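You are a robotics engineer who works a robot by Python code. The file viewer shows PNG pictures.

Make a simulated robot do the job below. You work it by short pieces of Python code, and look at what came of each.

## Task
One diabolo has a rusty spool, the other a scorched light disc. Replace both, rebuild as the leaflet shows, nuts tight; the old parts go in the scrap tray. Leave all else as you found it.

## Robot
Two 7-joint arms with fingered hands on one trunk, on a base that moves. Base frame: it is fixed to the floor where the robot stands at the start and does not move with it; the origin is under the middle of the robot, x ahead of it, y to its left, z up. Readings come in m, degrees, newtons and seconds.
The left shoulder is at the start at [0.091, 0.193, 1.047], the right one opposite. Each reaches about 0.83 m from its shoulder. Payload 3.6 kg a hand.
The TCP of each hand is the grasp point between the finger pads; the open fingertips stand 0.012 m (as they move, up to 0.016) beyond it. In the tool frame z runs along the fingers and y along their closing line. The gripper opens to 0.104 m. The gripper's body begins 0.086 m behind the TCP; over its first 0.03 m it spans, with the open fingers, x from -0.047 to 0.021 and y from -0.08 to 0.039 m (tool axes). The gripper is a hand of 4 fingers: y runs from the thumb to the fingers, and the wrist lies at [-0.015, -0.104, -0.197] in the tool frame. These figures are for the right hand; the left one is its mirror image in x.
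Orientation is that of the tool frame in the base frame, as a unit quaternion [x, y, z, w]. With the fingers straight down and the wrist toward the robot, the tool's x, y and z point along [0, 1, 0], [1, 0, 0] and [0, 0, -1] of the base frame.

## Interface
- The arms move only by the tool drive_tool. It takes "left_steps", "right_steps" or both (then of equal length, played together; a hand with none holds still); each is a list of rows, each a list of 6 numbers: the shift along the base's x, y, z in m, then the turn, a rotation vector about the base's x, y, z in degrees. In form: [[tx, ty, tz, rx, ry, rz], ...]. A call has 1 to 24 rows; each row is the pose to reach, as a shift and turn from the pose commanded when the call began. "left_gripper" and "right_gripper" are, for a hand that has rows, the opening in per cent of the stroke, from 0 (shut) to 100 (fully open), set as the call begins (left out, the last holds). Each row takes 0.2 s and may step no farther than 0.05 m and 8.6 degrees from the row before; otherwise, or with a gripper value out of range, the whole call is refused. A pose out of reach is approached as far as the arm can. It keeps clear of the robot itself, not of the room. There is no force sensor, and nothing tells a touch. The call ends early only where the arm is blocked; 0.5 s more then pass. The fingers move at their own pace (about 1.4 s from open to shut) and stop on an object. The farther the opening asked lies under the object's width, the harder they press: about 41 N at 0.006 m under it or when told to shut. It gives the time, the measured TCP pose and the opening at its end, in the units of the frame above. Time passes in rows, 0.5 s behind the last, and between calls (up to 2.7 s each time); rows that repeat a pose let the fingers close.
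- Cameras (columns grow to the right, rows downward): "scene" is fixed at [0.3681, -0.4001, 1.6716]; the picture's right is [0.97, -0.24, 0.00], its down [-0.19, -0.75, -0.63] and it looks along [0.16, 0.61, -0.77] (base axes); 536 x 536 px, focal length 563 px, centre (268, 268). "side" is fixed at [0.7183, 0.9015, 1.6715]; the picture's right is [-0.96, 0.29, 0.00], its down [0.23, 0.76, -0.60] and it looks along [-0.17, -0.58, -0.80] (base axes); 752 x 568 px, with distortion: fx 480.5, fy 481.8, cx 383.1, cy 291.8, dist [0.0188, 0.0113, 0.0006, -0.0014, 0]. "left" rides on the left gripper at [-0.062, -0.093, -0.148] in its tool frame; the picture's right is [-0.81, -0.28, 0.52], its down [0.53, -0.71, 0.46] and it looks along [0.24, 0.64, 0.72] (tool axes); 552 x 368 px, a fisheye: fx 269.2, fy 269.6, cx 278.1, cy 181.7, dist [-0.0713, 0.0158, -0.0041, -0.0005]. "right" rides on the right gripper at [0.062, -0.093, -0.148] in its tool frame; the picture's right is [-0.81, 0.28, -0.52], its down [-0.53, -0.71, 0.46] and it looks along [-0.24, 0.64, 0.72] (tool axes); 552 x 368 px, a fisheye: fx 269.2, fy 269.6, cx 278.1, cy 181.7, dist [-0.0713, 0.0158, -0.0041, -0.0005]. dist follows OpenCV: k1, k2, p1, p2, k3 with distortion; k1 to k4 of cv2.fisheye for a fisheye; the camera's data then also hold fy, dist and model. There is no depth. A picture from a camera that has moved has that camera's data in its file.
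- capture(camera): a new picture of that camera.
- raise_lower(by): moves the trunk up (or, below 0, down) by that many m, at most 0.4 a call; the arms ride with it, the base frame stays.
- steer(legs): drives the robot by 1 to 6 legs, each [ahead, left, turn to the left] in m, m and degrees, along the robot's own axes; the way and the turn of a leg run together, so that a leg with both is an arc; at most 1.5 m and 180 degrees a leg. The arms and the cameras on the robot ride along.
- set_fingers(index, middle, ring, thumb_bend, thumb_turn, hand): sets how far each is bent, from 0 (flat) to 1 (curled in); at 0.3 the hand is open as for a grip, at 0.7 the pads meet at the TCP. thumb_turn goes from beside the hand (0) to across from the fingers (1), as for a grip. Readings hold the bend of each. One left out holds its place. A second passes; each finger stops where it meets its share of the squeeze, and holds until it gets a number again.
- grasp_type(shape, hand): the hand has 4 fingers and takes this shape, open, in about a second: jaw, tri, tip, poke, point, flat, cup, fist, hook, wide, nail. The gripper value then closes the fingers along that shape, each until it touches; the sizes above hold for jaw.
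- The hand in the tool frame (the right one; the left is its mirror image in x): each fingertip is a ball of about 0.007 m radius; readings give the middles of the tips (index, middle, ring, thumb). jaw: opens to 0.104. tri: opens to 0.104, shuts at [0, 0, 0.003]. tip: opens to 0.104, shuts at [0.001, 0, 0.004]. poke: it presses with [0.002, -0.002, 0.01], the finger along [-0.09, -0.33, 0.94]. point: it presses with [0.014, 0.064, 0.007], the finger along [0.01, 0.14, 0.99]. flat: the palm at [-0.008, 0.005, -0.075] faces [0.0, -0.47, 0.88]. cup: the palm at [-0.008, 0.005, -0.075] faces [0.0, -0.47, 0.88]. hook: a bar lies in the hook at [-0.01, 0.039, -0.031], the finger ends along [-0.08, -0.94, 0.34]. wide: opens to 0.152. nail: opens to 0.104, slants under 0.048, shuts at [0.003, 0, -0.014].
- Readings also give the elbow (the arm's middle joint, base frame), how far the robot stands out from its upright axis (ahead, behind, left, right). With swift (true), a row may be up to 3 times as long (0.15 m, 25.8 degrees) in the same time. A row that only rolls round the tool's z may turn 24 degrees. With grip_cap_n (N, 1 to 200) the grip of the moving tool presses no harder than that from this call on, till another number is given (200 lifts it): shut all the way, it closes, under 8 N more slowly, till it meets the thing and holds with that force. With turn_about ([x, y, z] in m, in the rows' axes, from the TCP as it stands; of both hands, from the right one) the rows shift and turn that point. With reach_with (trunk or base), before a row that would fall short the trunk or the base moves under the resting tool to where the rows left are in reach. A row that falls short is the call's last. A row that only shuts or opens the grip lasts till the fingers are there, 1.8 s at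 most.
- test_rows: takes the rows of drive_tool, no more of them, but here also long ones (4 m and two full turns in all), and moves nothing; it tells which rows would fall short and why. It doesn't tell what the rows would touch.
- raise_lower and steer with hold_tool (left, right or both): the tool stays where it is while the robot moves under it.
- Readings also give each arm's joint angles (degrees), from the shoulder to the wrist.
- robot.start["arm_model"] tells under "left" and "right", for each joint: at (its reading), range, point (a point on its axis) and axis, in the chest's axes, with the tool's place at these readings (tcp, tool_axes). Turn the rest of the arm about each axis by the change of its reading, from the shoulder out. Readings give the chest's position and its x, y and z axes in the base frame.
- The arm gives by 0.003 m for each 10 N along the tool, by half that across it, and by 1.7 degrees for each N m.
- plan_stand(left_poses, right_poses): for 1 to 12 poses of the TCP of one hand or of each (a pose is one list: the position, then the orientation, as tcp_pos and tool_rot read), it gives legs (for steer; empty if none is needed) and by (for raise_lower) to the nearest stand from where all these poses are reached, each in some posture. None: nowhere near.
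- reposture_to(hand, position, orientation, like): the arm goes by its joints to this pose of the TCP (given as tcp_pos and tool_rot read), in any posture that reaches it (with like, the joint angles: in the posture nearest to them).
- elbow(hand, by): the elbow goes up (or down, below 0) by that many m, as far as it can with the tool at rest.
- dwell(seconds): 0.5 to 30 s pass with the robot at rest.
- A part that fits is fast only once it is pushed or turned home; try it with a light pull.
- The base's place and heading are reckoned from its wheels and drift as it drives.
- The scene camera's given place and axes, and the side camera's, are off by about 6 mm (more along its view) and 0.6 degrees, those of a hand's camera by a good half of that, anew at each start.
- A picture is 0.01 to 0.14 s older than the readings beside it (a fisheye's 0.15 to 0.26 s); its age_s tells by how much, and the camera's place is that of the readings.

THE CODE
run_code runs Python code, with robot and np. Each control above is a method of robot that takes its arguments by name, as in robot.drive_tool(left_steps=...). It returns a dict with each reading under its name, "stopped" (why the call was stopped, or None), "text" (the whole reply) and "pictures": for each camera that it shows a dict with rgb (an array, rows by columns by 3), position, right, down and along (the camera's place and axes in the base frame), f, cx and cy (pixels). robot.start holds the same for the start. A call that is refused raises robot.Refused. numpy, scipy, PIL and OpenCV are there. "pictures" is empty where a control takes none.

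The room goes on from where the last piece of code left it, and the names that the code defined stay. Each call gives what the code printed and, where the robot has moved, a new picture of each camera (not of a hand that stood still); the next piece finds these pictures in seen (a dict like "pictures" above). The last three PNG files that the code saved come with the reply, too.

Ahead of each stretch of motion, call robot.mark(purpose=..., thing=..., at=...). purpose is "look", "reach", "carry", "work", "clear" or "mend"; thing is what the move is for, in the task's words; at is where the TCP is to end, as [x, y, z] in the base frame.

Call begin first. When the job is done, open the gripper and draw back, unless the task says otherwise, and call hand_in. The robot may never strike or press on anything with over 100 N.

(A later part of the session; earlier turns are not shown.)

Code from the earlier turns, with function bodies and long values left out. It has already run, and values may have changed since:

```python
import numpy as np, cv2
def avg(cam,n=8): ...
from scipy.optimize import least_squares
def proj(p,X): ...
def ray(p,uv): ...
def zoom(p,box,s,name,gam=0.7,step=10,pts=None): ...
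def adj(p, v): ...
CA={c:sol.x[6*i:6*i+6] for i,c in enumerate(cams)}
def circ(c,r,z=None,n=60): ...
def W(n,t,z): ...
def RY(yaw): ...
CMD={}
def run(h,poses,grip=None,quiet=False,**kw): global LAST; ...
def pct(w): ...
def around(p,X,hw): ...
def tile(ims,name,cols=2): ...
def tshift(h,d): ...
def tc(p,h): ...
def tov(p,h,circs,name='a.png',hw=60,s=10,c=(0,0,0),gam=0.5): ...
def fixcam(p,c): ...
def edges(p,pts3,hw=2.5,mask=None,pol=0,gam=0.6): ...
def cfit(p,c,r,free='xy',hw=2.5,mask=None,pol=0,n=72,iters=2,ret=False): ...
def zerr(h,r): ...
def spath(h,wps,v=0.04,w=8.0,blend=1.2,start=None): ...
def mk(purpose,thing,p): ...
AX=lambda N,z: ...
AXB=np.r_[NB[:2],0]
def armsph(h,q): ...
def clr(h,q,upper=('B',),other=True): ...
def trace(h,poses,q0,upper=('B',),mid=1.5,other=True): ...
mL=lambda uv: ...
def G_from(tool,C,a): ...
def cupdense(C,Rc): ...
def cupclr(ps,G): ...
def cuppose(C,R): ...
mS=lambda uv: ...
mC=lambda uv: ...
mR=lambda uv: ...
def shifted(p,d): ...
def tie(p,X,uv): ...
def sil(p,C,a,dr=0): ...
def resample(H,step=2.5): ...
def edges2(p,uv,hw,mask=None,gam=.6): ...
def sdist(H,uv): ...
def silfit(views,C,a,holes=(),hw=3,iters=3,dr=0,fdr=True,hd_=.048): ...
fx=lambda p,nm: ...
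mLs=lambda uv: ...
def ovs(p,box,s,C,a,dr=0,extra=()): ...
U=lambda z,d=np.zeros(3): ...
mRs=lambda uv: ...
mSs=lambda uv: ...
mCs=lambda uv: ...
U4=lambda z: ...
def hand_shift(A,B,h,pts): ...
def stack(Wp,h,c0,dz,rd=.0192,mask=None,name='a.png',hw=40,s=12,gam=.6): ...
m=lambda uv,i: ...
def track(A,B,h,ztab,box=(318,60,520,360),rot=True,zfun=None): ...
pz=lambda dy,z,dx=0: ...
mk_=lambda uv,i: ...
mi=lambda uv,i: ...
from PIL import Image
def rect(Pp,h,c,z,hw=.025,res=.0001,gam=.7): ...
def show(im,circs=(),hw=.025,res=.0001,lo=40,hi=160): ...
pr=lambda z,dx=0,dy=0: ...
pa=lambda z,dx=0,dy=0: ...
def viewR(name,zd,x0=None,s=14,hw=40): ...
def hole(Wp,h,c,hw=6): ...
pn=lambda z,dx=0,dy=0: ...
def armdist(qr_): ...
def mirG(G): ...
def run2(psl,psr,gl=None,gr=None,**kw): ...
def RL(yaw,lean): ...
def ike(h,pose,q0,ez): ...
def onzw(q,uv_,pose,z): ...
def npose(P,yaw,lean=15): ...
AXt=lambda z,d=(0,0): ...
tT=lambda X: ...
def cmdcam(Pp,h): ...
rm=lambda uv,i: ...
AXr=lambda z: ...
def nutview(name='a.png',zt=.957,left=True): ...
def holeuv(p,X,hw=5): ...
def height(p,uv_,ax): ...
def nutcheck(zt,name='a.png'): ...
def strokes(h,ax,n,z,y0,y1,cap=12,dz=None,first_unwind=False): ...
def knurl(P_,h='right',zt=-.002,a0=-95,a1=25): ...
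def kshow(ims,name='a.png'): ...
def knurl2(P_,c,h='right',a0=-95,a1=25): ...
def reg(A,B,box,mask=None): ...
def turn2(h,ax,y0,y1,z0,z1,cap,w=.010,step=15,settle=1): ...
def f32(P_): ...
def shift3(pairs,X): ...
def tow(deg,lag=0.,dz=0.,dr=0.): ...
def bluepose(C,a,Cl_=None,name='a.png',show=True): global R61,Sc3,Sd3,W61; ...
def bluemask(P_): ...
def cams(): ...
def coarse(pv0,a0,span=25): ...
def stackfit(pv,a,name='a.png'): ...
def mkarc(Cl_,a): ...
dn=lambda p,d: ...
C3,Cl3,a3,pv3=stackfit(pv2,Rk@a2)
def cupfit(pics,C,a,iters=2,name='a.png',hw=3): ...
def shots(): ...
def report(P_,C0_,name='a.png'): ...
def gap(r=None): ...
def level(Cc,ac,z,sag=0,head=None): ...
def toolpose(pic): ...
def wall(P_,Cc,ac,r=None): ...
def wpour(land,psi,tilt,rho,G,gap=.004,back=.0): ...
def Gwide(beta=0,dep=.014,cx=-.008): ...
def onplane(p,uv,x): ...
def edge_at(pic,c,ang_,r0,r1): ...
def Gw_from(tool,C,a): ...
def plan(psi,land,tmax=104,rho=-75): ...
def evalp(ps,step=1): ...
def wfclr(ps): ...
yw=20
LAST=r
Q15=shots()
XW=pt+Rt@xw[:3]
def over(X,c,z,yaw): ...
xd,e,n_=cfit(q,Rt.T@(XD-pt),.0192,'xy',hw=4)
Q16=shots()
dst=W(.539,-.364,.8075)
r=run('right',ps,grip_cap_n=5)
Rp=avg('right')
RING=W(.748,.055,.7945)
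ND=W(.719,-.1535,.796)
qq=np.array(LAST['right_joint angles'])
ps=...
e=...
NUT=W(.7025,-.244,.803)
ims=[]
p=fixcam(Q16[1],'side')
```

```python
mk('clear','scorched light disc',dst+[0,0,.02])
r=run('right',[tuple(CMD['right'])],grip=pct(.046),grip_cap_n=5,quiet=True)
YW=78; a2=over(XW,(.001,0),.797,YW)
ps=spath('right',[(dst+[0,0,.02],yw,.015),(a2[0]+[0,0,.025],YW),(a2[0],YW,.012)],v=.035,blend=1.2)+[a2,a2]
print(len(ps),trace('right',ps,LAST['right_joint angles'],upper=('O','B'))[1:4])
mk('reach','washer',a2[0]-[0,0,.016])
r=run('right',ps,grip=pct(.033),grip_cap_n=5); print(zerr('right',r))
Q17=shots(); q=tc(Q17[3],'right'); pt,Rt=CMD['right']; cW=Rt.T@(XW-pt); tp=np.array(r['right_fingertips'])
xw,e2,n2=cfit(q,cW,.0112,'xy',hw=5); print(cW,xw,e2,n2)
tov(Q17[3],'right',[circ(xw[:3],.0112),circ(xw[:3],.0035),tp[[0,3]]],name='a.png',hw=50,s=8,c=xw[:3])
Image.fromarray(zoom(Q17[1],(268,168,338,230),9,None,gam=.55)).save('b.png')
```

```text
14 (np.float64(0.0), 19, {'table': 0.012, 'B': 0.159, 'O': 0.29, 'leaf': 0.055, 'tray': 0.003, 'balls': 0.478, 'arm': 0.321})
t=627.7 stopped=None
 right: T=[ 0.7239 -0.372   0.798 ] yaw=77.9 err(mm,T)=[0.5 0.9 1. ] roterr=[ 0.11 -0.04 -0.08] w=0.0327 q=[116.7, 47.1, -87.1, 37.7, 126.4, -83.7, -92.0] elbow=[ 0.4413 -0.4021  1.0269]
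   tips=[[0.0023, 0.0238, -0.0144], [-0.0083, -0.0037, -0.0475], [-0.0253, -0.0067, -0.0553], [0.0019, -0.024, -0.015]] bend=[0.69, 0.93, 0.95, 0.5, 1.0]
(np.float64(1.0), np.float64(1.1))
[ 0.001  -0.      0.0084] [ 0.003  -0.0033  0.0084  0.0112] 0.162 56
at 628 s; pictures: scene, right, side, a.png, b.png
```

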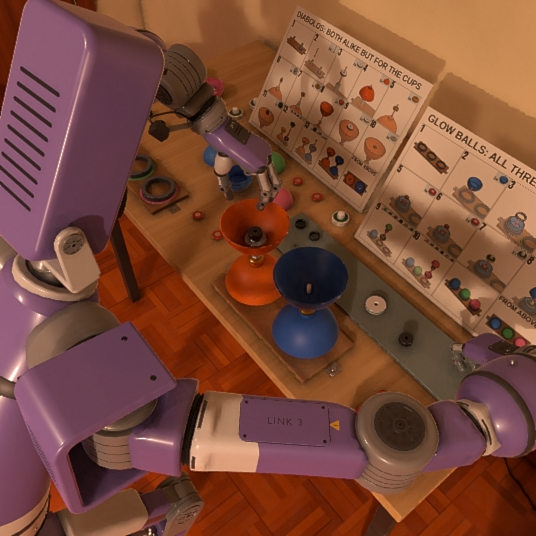

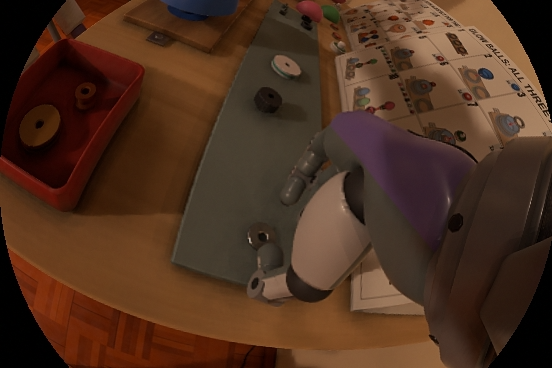

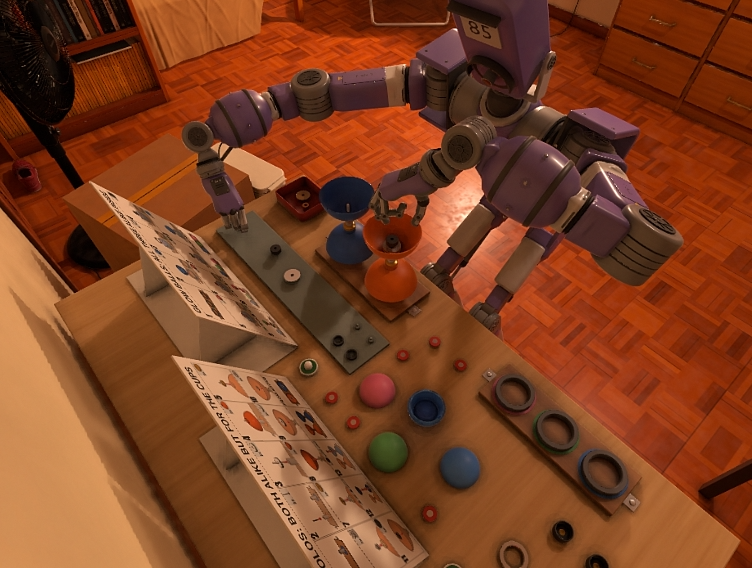

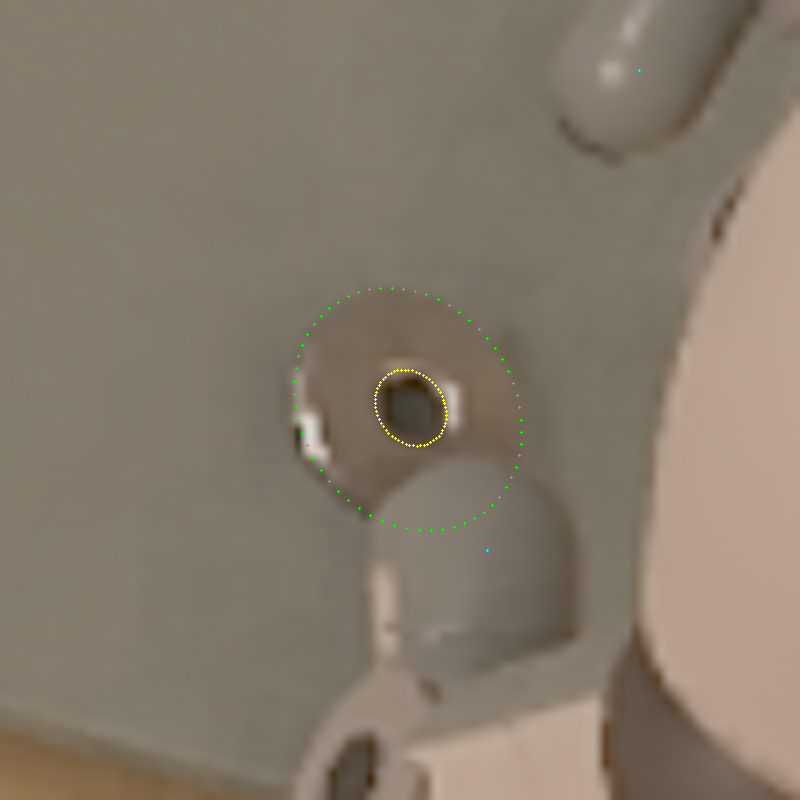

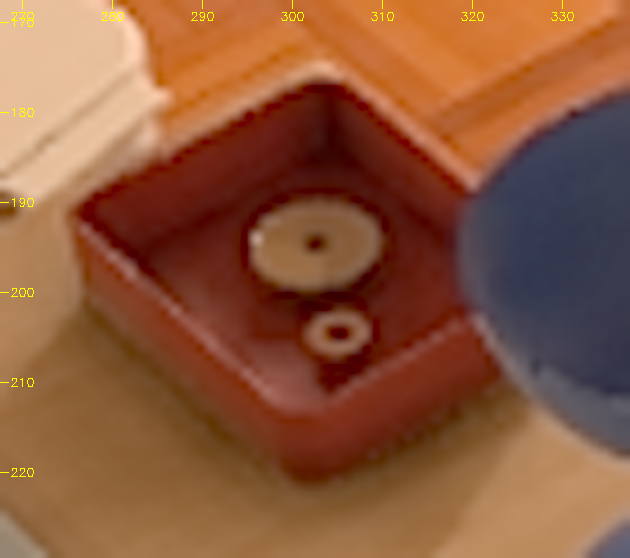

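```python
b2=(tshift('right',(.0002,-.0027,.016)),RY(YW))
mk('reach','washer',b2[0])
r=run('right',[(b2[0]+[0,0,z],b2[1]) for z in (.011,.006,.002,0,0)],grip_cap_n=5); print(zerr('right',r))
Rp=avg('right'); q=tc(Rp,'right'); xw,e2,n2=cfit(q,np.array([.0025,0,-.0076]),.0112,'xy',hw=4); print(xw,e2,n2,hole(Rp,'right',xw[:3]),proj(q,xw[:3]))
tov(Rp,'right',[circ(xw[:3],.0112),circ(xw[:3],.0035)],name='a.png',hw=50,s=8,c=xw[:3])
```

```text
t=628.8 stopped=None
 right: T=[ 0.7229 -0.3743  0.7822] yaw=77.9 err(mm,T)=[0.2 1.3 1.2] roterr=[ 0.    0.   -0.08] w=0.0327 q=[114.6, 46.5, -86.4, 35.9, 126.4, -83.1, -94.0] elbow=[ 0.4409 -0.3984  1.0161]
   tips=[[0.0023, 0.0238, -0.0144], [-0.0083, -0.0037, -0.0475], [-0.0253, -0.0067, -0.0553], [0.0019, -0.024, -0.015]] bend=[0.69, 0.93, 0.95, 0.5, 1.0]
(np.float64(1.2), np.float64(0.0))
[ 0.0026 -0.0004 -0.0076  0.0112] 0.237 65 [274.2969 223.9482] [[275.2649 225.905 ]]
at 629 s; pictures: scene, right, side, a.png
```

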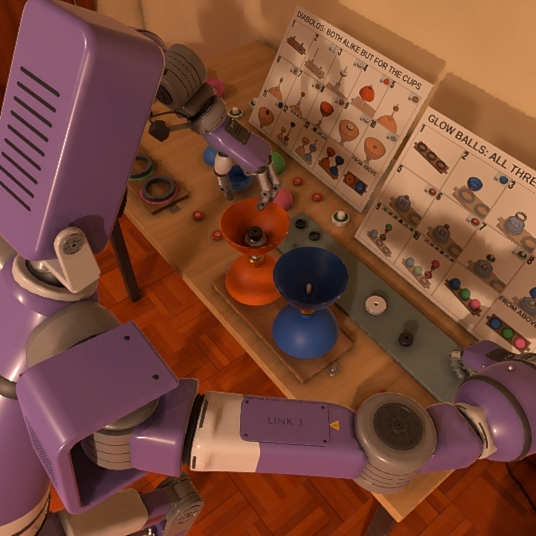

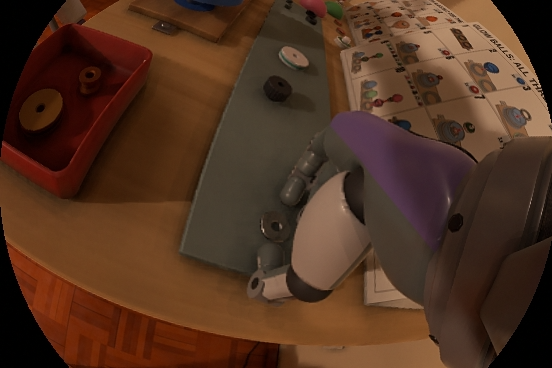

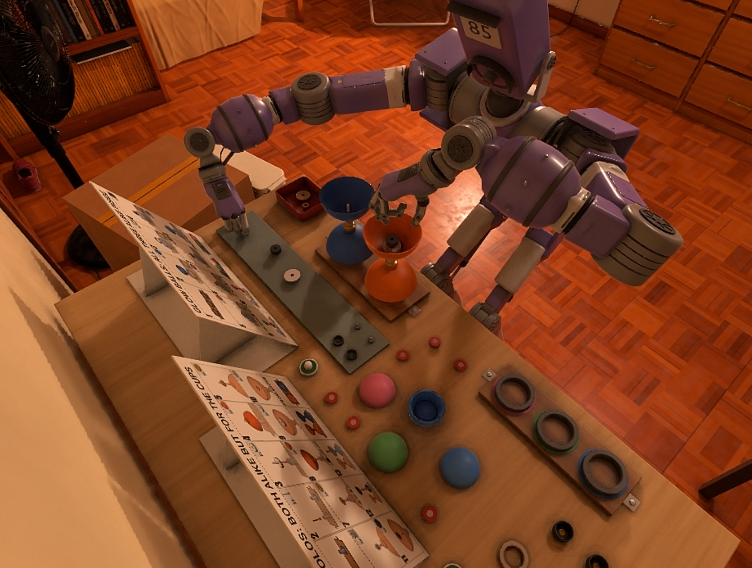

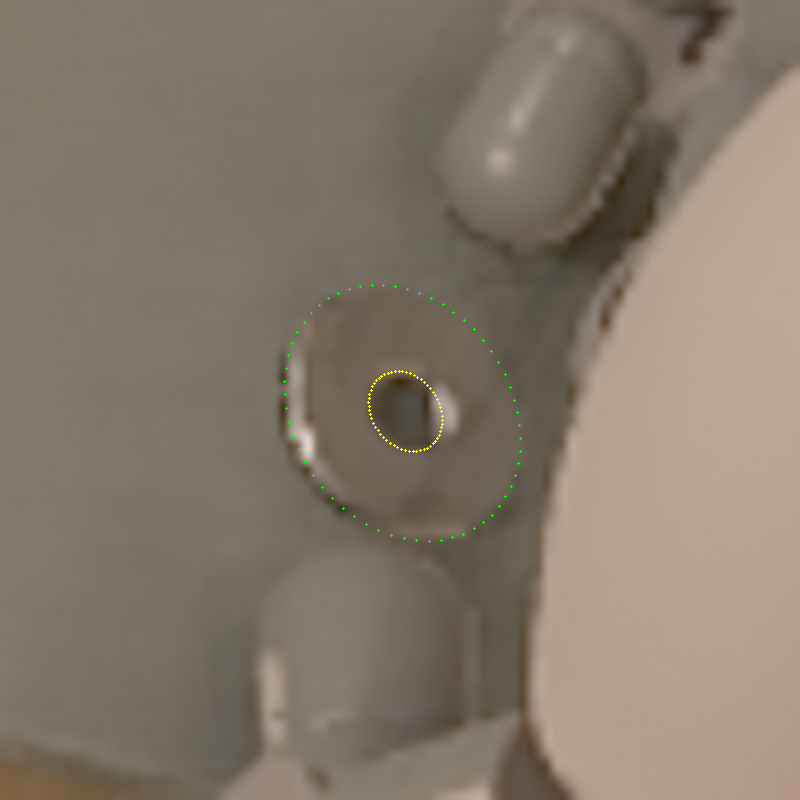

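```python
b3=(b2[0]-[0,0,.0012],b2[1])
r=run('right',[b3,b3],grip_cap_n=5,quiet=True); print(zerr('right',r))
r=run('right',[b3],grip=0,grip_cap_n=5)
mk('carry','washer',b3[0]+[0,0,.03])
r=run('right',[(b3[0]+[0,0,z],b3[1]) for z in (.004,.011,.019,.027,.030)],grip_cap_n=5)
Rp=avg('right'); Sp=avg('side')
tile([zoom(Rp,(245,180,320,270),8,None,gam=.55),zoom(Sp,(215,200,265,250),12,None,gam=.6)],'a.png')
```

```text
(np.float64(2.1), np.float64(1.2))
t=630.2 stopped=None
 right: T=[ 0.723  -0.3741  0.7819] yaw=77.9 err(mm,T)=[0.3 1.5 2.1] roterr=[ 0.11 -0.04 -0.08] w=0.0227 q=[114.6, 46.4, -86.4, 35.9, 126.4, -83.1, -94.0] elbow=[ 0.4409 -0.3984  1.0161]
   tips=[[0.0032, 0.0171, -0.0141], [-0.0083, -0.0037, -0.0475], [-0.0253, -0.0067, -0.0553], [0.0032, -0.0192, -0.015]] bend=[0.72, 0.93, 0.95, 0.5, 1.0]
t=631.7 stopped=None
 right: T=[ 0.7231 -0.3755  0.8096] yaw=77.8 err(mm,T)=[ 0.4  0.1 -0.2] roterr=[-0.04 -0.11 -0.2 ] w=0.0151 q=[120.3, 48.6, -91.7, 39.9, 129.3, -83.6, -91.1] elbow=[ 0.4368 -0.4058  1.0339]
   tips=[[0.003, 0.0138, -0.0134], [-0.0091, -0.0039, -0.0546], [-0.025, -0.0066, -0.061], [0.003, -0.0174, -0.0148]] bend=[0.73, 0.97, 0.99, 0.5, 1.0]
at 632 s; pictures: scene, right, side, a.png
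```

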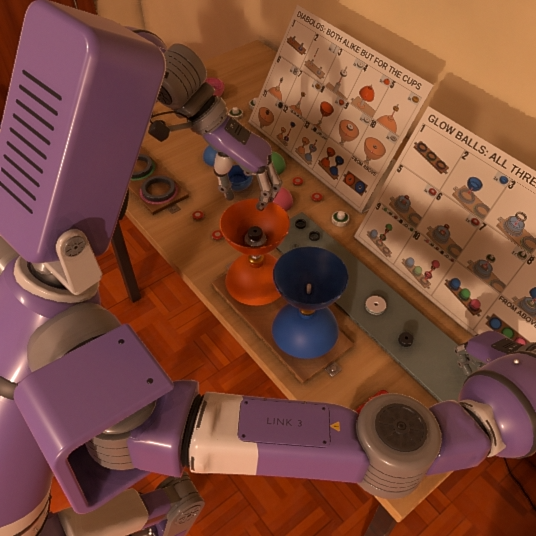

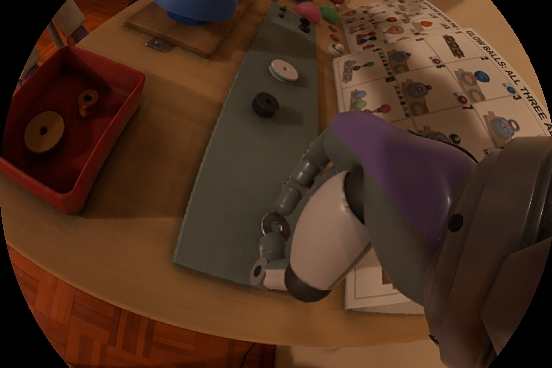

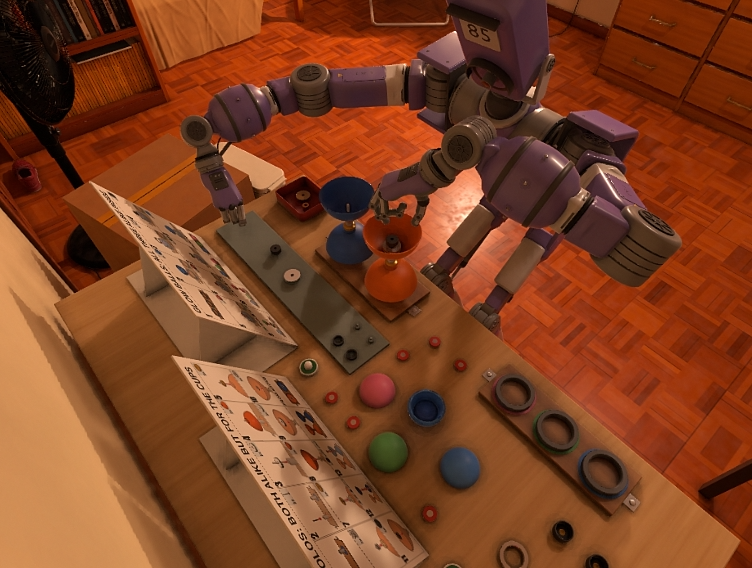

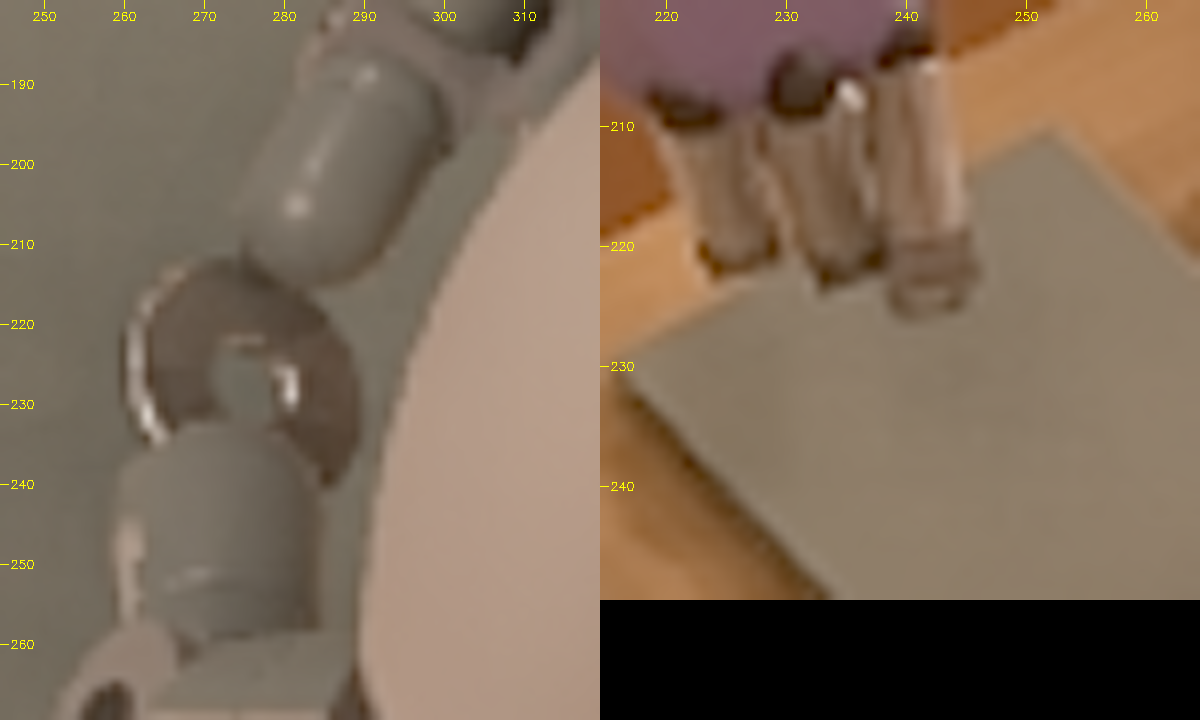

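```python
q=tc(Rp,'right')
def wmask(uv): return not(uv[1]>233 and uv[0]<285) and not (uv[1]<218 and uv[0]>274)
xw,e2,n2=cfit(q,np.array([.003,-.0013,-.0076]),.0112,'xy',hw=3,mask=wmask); print(xw,e2,n2)
a3=over(ND,(xw[0],xw[1]-.0017),.7955,YW)
ps=spath('right',[(a3[0]+[0,0,.018],YW),(a3[0],YW,.008)],v=.035,blend=1.2)+[a3,a3]
print(len(ps),trace('right',ps,LAST['right_joint angles'],upper=('O','B'))[1:4],[round(p[0][2],3) for p in ps])
mk('carry','washer',a3[0]-[0,0,.005])
r=run('right',ps,grip_cap_n=5); print(zerr('right',r),clr('right',np.array(r['right_joint angles']),('O','B')))
Q18=shots(); q=tc(Q18[3],'right')
xw,e2,n2=cfit(q,xw[:3],.0112,'xy',hw=3,mask=wmask); print(xw,e2,n2)
dmask=lambda uv: not(uv[1]>236 and uv[0]>257) and not (uv[1]<216 and uv[0]>274) and uv[0]<290
xd,e,n_=cfit(q,np.array([xw[0],xw[1]-.0017,-.0008]),.0192,'xy',hw=4,pol=-1,mask=dmask); print(xd,e,n_)
tov(Q18[3],'right',[circ(xw[:3],.0112),circ(xd[:3],.0192),circ(xd[:3],.003)],name='a.png',hw=45,s=10,c=xd[:3])
```

```text
Traceback (most recent call last):
  File "code317", line 3, in <module>
    xw,e2,n2=cfit(q,np.array([.003,-.0013,-.0076]),.0112,'xy',hw=3,mask=wmask); print(xw,e2,n2)
             ~~~~^^^^^^^^^^^^^^^^^^^^^^^^^^^^^^^^^^^^^^^^^^^^^^^^^^^^^^^^^^^^^
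  File "code21", line 25, in cfit
    E=edges(p,circ(x[:3],x[3],n=n),hw if it==0 else min(hw,1.5),mask,pol)
  File "code21", line 11, in edges
    if mask is not None and not mask(uv[i],i): continue
                                ~~~~^^^^^^^^^
TypeError: wmask() takes 1 positional argument but 2 were given
at 632 s; pictures: none, as the robot has not moved
```

```python
def wmask(uv,i=0): return not(uv[1]>233 and uv[0]<285) and not (uv[1]<218 and uv[0]>274)
dmask=lambda uv,i=0: not(uv[1]>236 and uv[0]>257) and not (uv[1]<216 and uv[0]>274) and uv[0]<290
xw,e2,n2=cfit(q,np.array([.003,-.0013,-.0076]),.0112,'xy',hw=3,mask=wmask); print(xw,e2,n2)
assert np.linalg.norm(xw[:2]-[.003,-.0013])<.0015
a3=over(ND,(xw[0],xw[1]-.0017),.7955,YW)
ps=spath('right',[(a3[0]+[0,0,.018],YW),(a3[0],YW,.008)],v=.035,blend=1.2)+[a3,a3]
print(len(ps),trace('right',ps,LAST['right_joint angles'],upper=('O','B'))[1:4],[round(float(p[0][2]),3) for p in ps])
mk('carry','washer',a3[0]-[0,0,.005])
r=run('right',ps,grip_cap_n=5); print(zerr('right',r),clr('right',np.array(r['right_joint angles']),('O','B')))
Q18=shots(); q=tc(Q18[3],'right')
xw,e2,n2=cfit(q,xw[:3],.0112,'xy',hw=3,mask=wmask); print(xw,e2,n2)
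xd,e,n_=cfit(q,np.array([xw[0],xw[1]-.0017,-.0008]),.0192,'xy',hw=4,pol=-1,mask=dmask); print(xd,e,n_)
tov(Q18[3],'right',[circ(xw[:3],.0112),circ(xd[:3],.0192),circ(xd[:3],.003)],name='a.png',hw=45,s=10,c=xd[:3])
```

```text
[ 0.002  -0.0013 -0.0076  0.0112] 0.101 35
12 (np.float64(0.0), 33, {'table': 0.011, 'B': 0.049, 'O': 0.143, 'leaf': 0.056, 'tray': 0.109, 'balls': 0.259, 'arm': 0.22}) [0.81, 0.811, 0.811, 0.812, 0.812, 0.813, 0.813, 0.806, 0.799, 0.795, 0.795, 0.795]
t=634.2 stopped=None
 right: T=[ 0.7221 -0.1507  0.795 ] yaw=77.9 err(mm,T)=[ 0.5  0.3 -0.5] roterr=[ 0.11 -0.04 -0.08] w=0.0151 q=[119.8, 42.7, -93.7, 74.6, 118.9, -58.4, -57.0] elbow=[ 0.4584 -0.3815  1.0334]
   tips=[[0.003, 0.0138, -0.0134], [-0.0091, -0.0039, -0.0546], [-0.025, -0.0066, -0.061], [0.003, -0.0174, -0.0148]] bend=[0.73, 0.97, 0.99, 0.5, 1.0]
(np.float64(-0.5), np.float64(1.1)) {'table': 0.011612132577945928, 'B': 0.05309512376888547, 'O': 0.14405819826898, 'leaf': 0.05531026724525788, 'tray': 0.12725499453411968, 'balls': 0.259228830349669, 'arm': 0.22600954932406542}
[ 0.0017 -0.0013 -0.0076  0.0112] 0.13 36
[ 0.0036 -0.005  -0.0008  0.0192] 0.266 39
at 634 s; pictures: scene, right, side, a.png
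```

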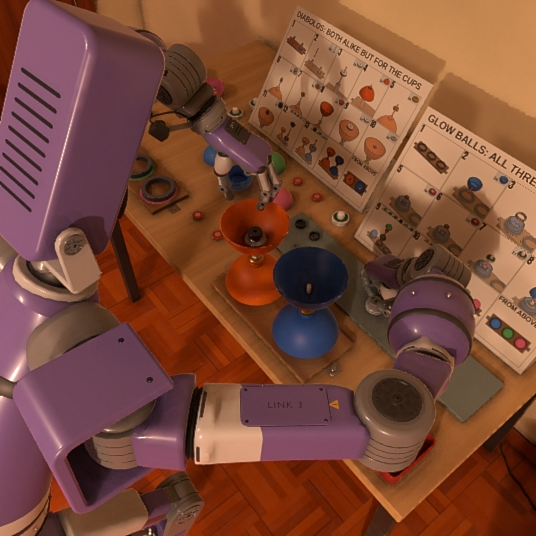

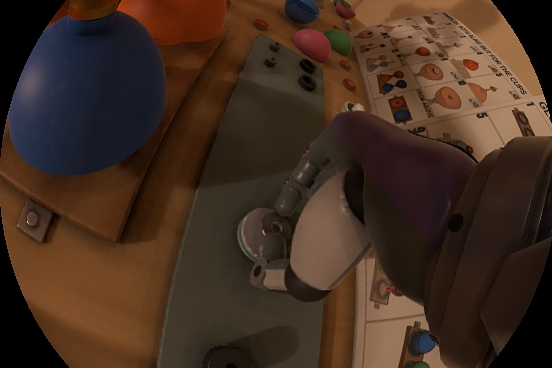

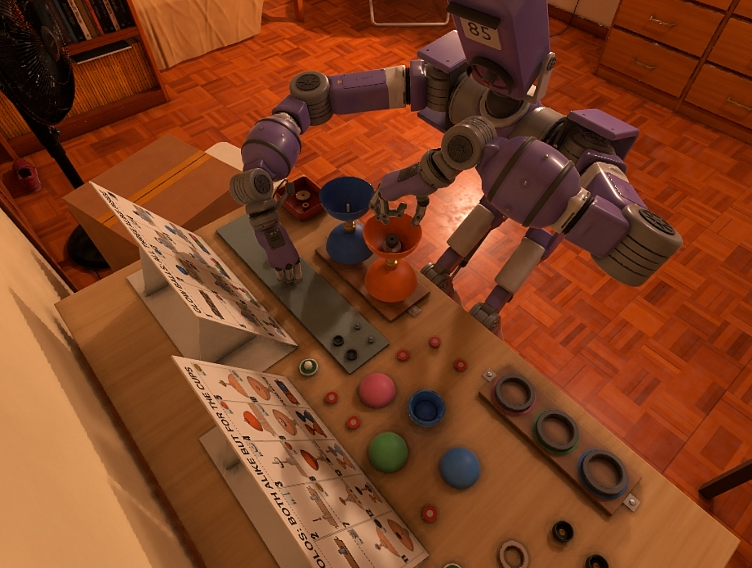

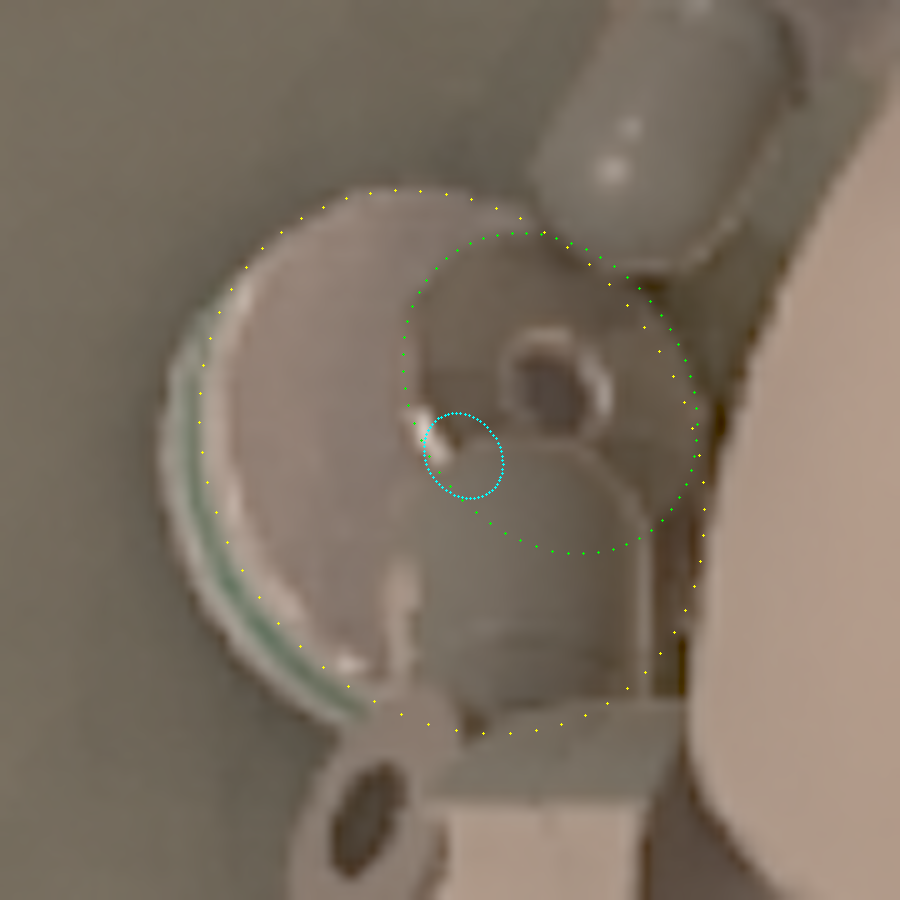

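```python
def discfit(pic,c,far,near,R=.0195,hh=.009,hw=2.,free=(0,1),name=None,extra=()):
    q=tc(pic,'right'); x=np.array(c,float)
    for it in range(3):
        Et=edges(q,circ(x,R,n=120),hw,far,-1); Eb=edges(q,circ(x+[0,0,hh],R,n=120),hw,near,-1); o=q['position']
        Dt=np.array([ray(q,e[0]) for e in Et]); Db=np.array([ray(q,e[0]) for e in Eb])
        def f(y):
            z=x.copy(); z[list(free)]=y; out=[]
            for D,zz in ((Dt,z[2]),(Db,z[2]+hh)):
                Q=o+D*((zz-o[2])/D[:,2])[:,None]; out.append((np.linalg.norm(Q[:,:2]-z[:2],axis=1)-R)*1000)
            return np.concatenate(out)
        s=least_squares(f,x[list(free)],loss='cauchy',f_scale=.2,x_scale=.001); x[list(free)]=s.x; hw=1.5
    if name: tov(pic,'right',[circ(x,R),circ(x+[0,0,hh],R),circ(x,.003),np.array([o+d*((x[2]-o[2])/d[2]) for d in np.r_[Dt,Db]])]+list(extra),name=name,hw=45,s=10,c=x)
    return x,round(float(np.median(np.abs(s.fun))),2),len(Dt),len(Db)
far=lambda uv,i=0: uv[1]<213 and 247<uv[0]<273
near=lambda uv,i=0: uv[0]<255 and 224<uv[1]<259
for dz in (-.002,-.0008,.0005): print(discfit(Q18[3],[.003,-.004,dz],far,near))
xd=discfit(Q18[3],[.003,-.004,-.0008],far,near,name='a.png')[0]
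```

```text
(array([ 0.0025, -0.0046, -0.002 ]), 0.24, 21, 26)
(array([ 0.0023, -0.004 , -0.0008]), 0.19, 21, 26)
(array([ 0.002 , -0.0033,  0.0005]), 0.16, 21, 27)
at 634 s; pictures: a.png
```

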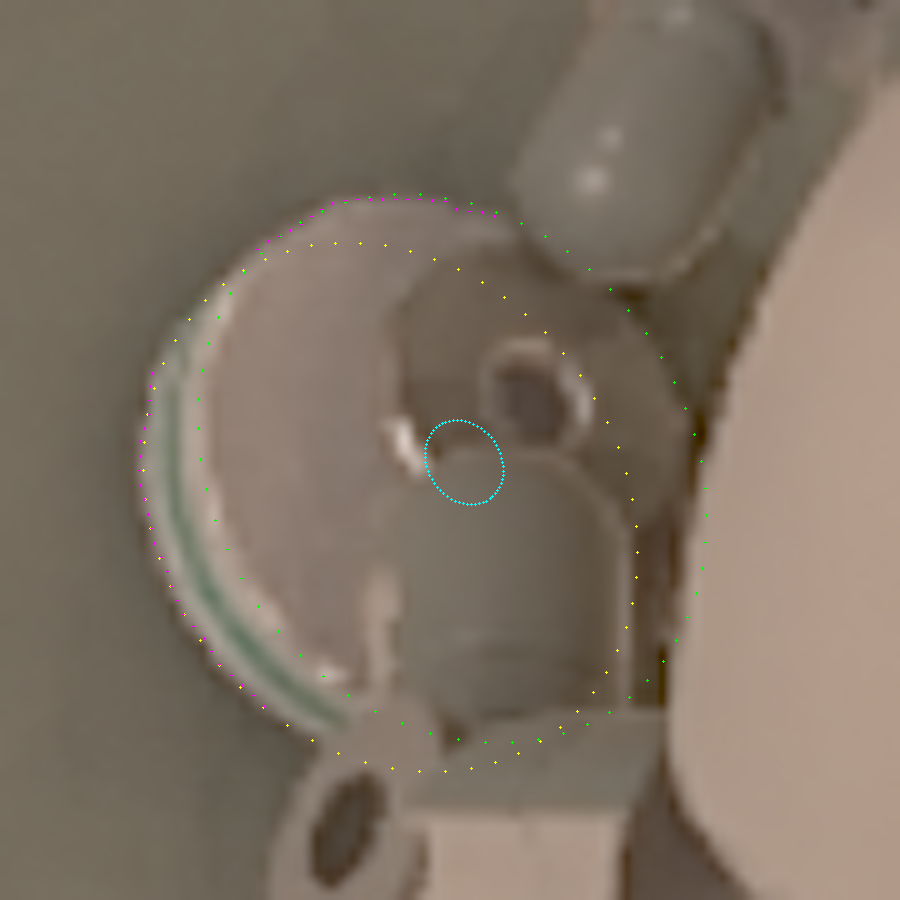

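```python
b4=(tshift('right',(.0005,-.001,.0048)),RY(YW))
mk('carry','washer',b4[0])
r=run('right',[(b4[0]+[0,0,z],b4[1]) for z in (.0025,.0008,0,0)],grip_cap_n=5); print(zerr('right',r))
Rp=avg('right'); q=tc(Rp,'right')
print(cfit(q,xw[:3],.0112,'xy',hw=3,mask=wmask))
far=lambda uv,i=0: uv[1]<210 and 252<uv[0]<273
near=lambda uv,i=0: uv[0]<255 and 218<uv[1]<256
for dz in (-.0066,-.0056,-.0046): print(discfit(Rp,[.0018,-.003,dz],far,near))
xd=discfit(Rp,[.0018,-.003,-.0056],far,near,name='a.png',extra=[circ(xw[:3],.0112)])[0]
```

```text
t=635.1 stopped=None
 right: T=[ 0.7219 -0.1521  0.7914] yaw=77.9 err(mm,T)=[ 1.  -0.3  0.7] roterr=[ 0.11 -0.04 -0.08] w=0.0151 q=[120.1, 42.7, -95.3, 74.4, 120.1, -57.4, -57.9] elbow=[ 0.4565 -0.3829  1.0335]
   tips=[[0.003, 0.0138, -0.0134], [-0.0091, -0.0039, -0.0546], [-0.025, -0.0066, -0.061], [0.003, -0.0174, -0.0148]] bend=[0.73, 0.97, 0.99, 0.5, 1.0]
(np.float64(0.7), np.float64(0.2))
(array([ 0.0017, -0.0014, -0.0076,  0.0112]), 0.089, 34)
(array([ 0.0021, -0.0026, -0.0066]), 0.19, 18, 29)
(array([ 0.0019, -0.002 , -0.0056]), 0.15, 18, 29)
(array([ 0.0016, -0.0015, -0.0046]), 0.13, 19, 29)
at 635 s; pictures: scene, right, side, a.png
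```

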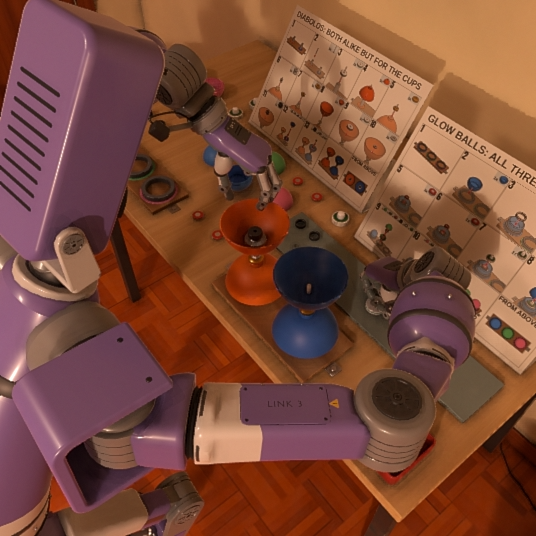

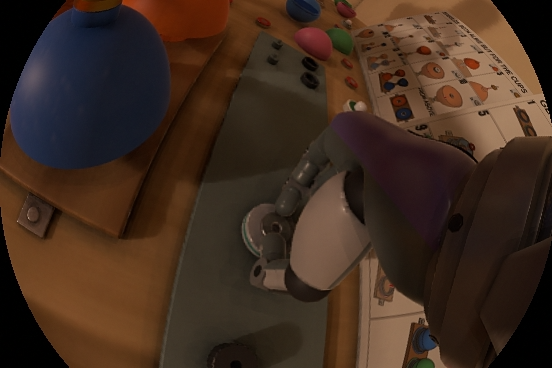

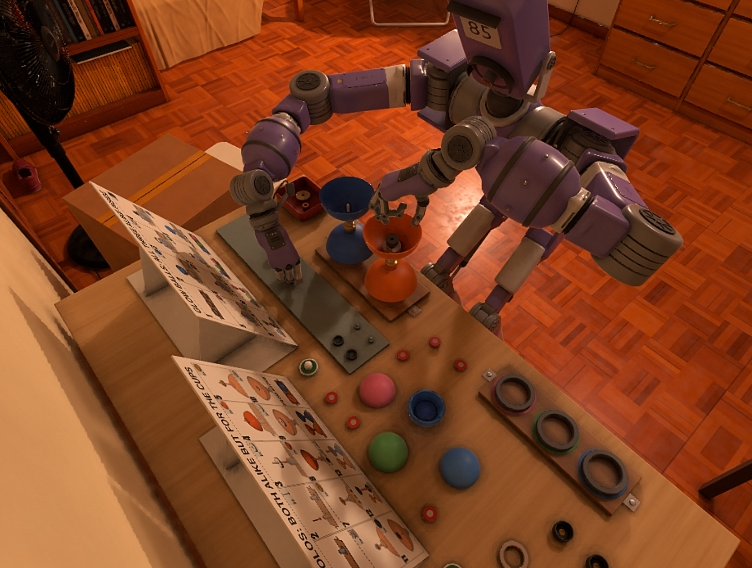

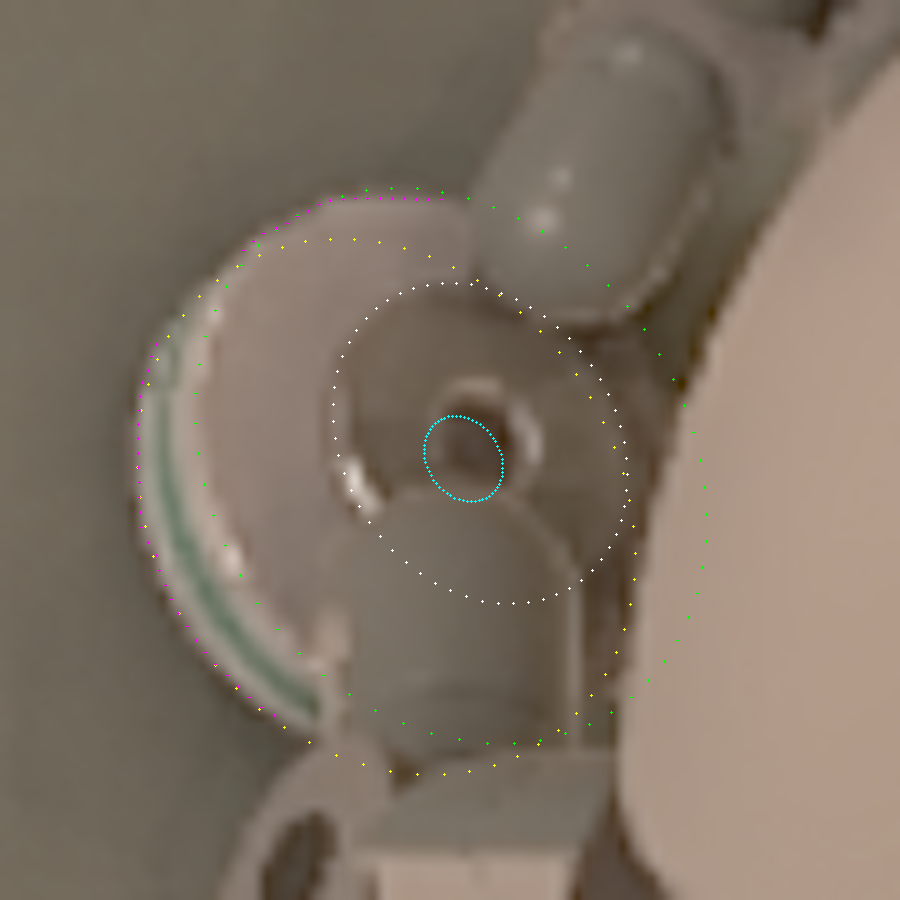

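```python
b5=(tshift('right',(0,.0007,0)),RY(YW))
mk('clear','washer',b5[0])
r=run('right',[b5,b5,b5,b5],grip=pct(.032),grip_cap_n=5); print(zerr('right',r))
Rp=avg('right'); q=tc(Rp,'right')
wm2=lambda uv,i=0: not(uv[1]>240 and uv[0]<283) and uv[0]<289
xw2,e2,n2=cfit(q,np.array([.0018,-.002,-.0072]),.0112,'xy',hw=3.5,mask=wm2); print(xw2,e2,n2)
far=lambda uv,i=0: uv[1]<210 and 252<uv[0]<277
xd,e,n1,n3=discfit(Rp,[.0018,-.003,-.0056],far,near,name='a.png',extra=[circ(xw2[:3],.0112)]); print(xd,e,'offset',(xw2[:2]-xd[:2])*1000)
```

```text
t=636.9 stopped=None
 right: T=[ 0.7217 -0.1517  0.7912] yaw=77.9 err(mm,T)=[ 0.6 -0.5  0.5] roterr=[ 0.11 -0.04 -0.08] w=0.032 q=[120.1, 42.5, -95.3, 74.3, 120.0, -57.4, -57.9] elbow=[ 0.4584 -0.3811  1.0358]
   tips=[[0.0011, 0.0229, -0.014], [-0.0088, -0.0043, -0.0479], [-0.0248, -0.007, -0.0555], [0.0019, -0.024, -0.0148]] bend=[0.7, 0.93, 0.95, 0.5, 1.0]
(np.float64(0.5), np.float64(0.1))
[ 0.0019 -0.0016 -0.0072  0.0112] 0.151 46
[ 0.002  -0.0029 -0.0056] 0.17 offset [-0.0764  1.2599]
at 637 s; pictures: scene, right, side, a.png
```

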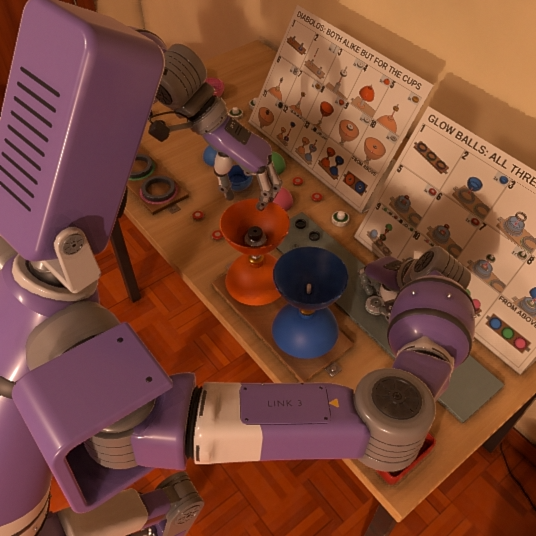

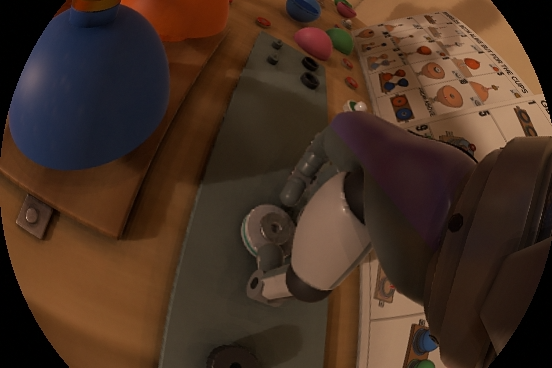

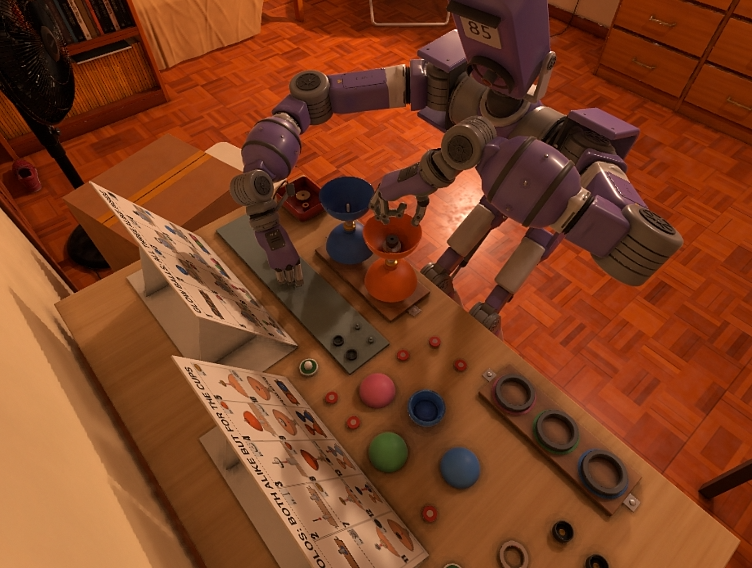

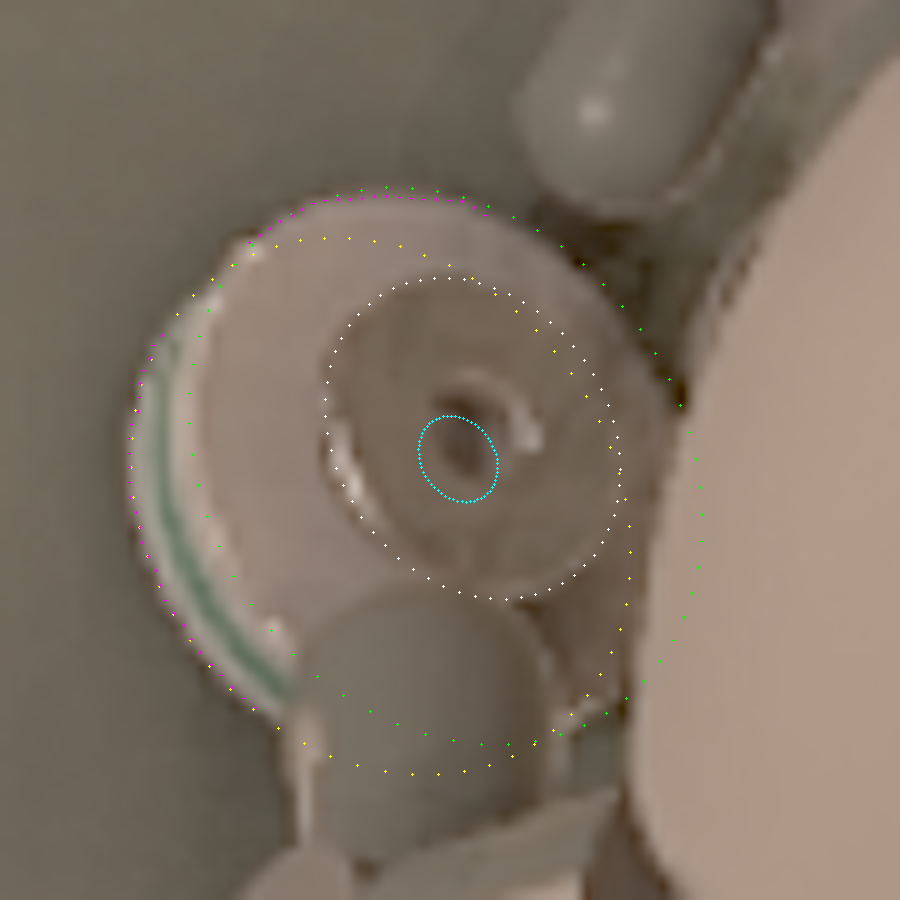

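```python
Rp=avg('right',16); q=tc(Rp,'right')
im=rect(Rp,'right',xd[:2],-.0056); im2=rect(Rp,'right',xw2[:2],-.0072)
def stretch(im): 
    g=im.mean(2); lo,hi=np.percentile(g,3),np.percentile(g,97); return lo,hi
lo,hi=stretch(im)
tile([cv2.resize(show(im,(.019,.003),lo=lo,hi=hi*1.3),None,fx=1.3,fy=1.3),cv2.resize(show(im2,(.011,.0035),lo=lo,hi=hi*1.3),None,fx=1.3,fy=1.3)],'a.png')
m3=lambda uv,i=0:(uv[1]<214 and 252<uv[0]<279) or (214<uv[1]<222 and 284<uv[0]<292) or (252<uv[1]<258 and 281<uv[0]<287)
print(cfit(q,xd,.019,'xy',hw=2,pol=-1,mask=m3),cfit(q,xd,.019,'xyr',hw=2,pol=-1,mask=m3))
print(cfit(q,xw2[:3],.011,'xyr',hw=2,mask=wm2))
```

```text
(array([ 0.0026, -0.0033, -0.0056,  0.019 ]), 0.176, 19) (array([ 0.0025, -0.0037, -0.0056,  0.0193]), 0.096, 20)
(array([ 0.0019, -0.0016, -0.0072,  0.0112]), 0.163, 45)
at 637 s; pictures: a.png
```

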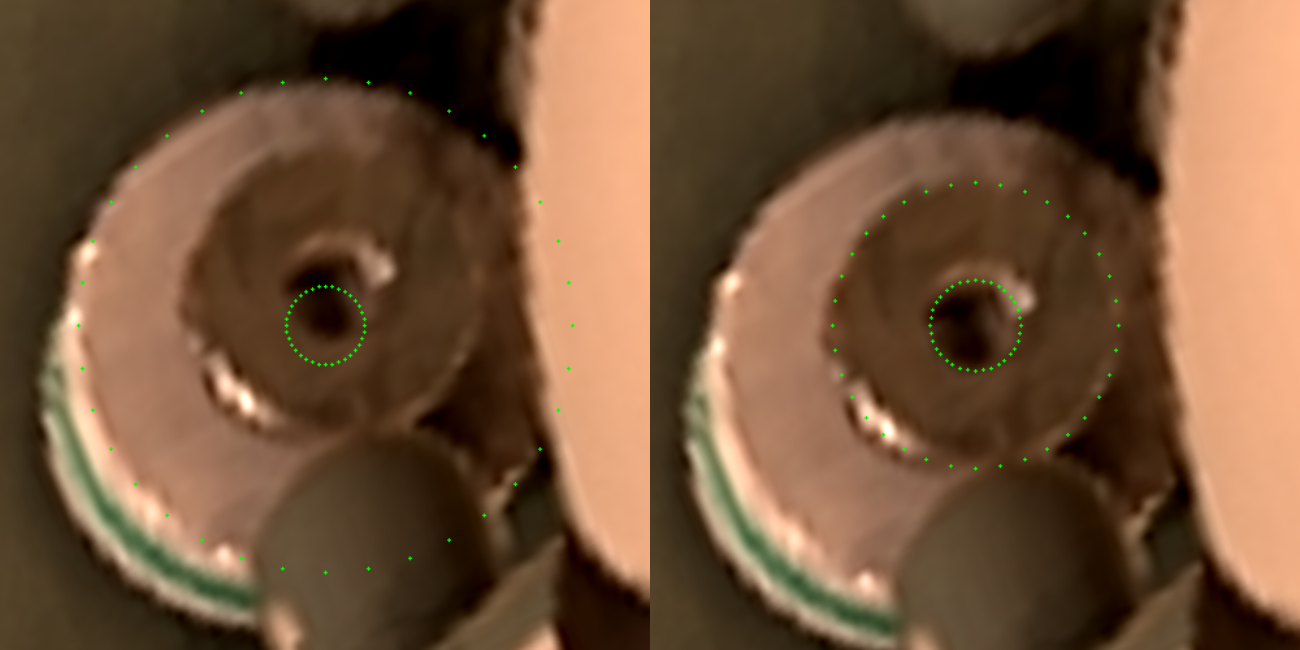

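```python
b6=(tshift('right',(.0002,-.002,0)),RY(YW))
mk('work','washer',b6[0])
r=run('right',[b6,b6,b6,b6],grip=pct(.0215),grip_cap_n=5); print(zerr('right',r))
Rp=avg('right',12); q=tc(Rp,'right')
wm3=lambda uv,i=0: not(uv[1]>235 and uv[0]<285) and not (uv[1]<215 and uv[0]>276) and uv[0]<289
xw2,e2,n2=cfit(q,np.array([.0018,-.001,-.0072]),.0112,'xy',hw=3,mask=wm3); print(xw2,e2,n2)
far=lambda uv,i=0: uv[1]<208 and 252<uv[0]<274
xd,e,n1,n3=discfit(Rp,[.0018,-.001,-.0056],far,near,name='a.png',extra=[circ(xw2[:3],.0112)]); print(xd,e,'offset',(xw2[:2]-xd[:2])*1000)
```

```text
t=638.2 stopped=None
 right: T=[ 0.7212 -0.1526  0.7904] yaw=77.9 err(mm,T)=[ 0.8  0.5 -0.3] roterr=[ 0.11 -0.04 -0.08] w=0.0222 q=[120.0, 42.7, -95.2, 74.3, 120.1, -57.6, -58.1] elbow=[ 0.4567 -0.3811  1.0343]
   tips=[[0.0031, 0.0182, -0.0133], [-0.0087, -0.0042, -0.0478], [-0.0248, -0.007, -0.0555], [0.0017, -0.0187, -0.0153]] bend=[0.72, 0.93, 0.95, 0.5, 1.0]
(np.float64(-0.3), np.float64(-0.2))
[ 0.0021  0.0003 -0.0072  0.0112] 0.187 31
[ 0.0022 -0.001  -0.0056] 0.13 offset [-0.0156  1.3285]
at 638 s; pictures: scene, right, side, a.png
```

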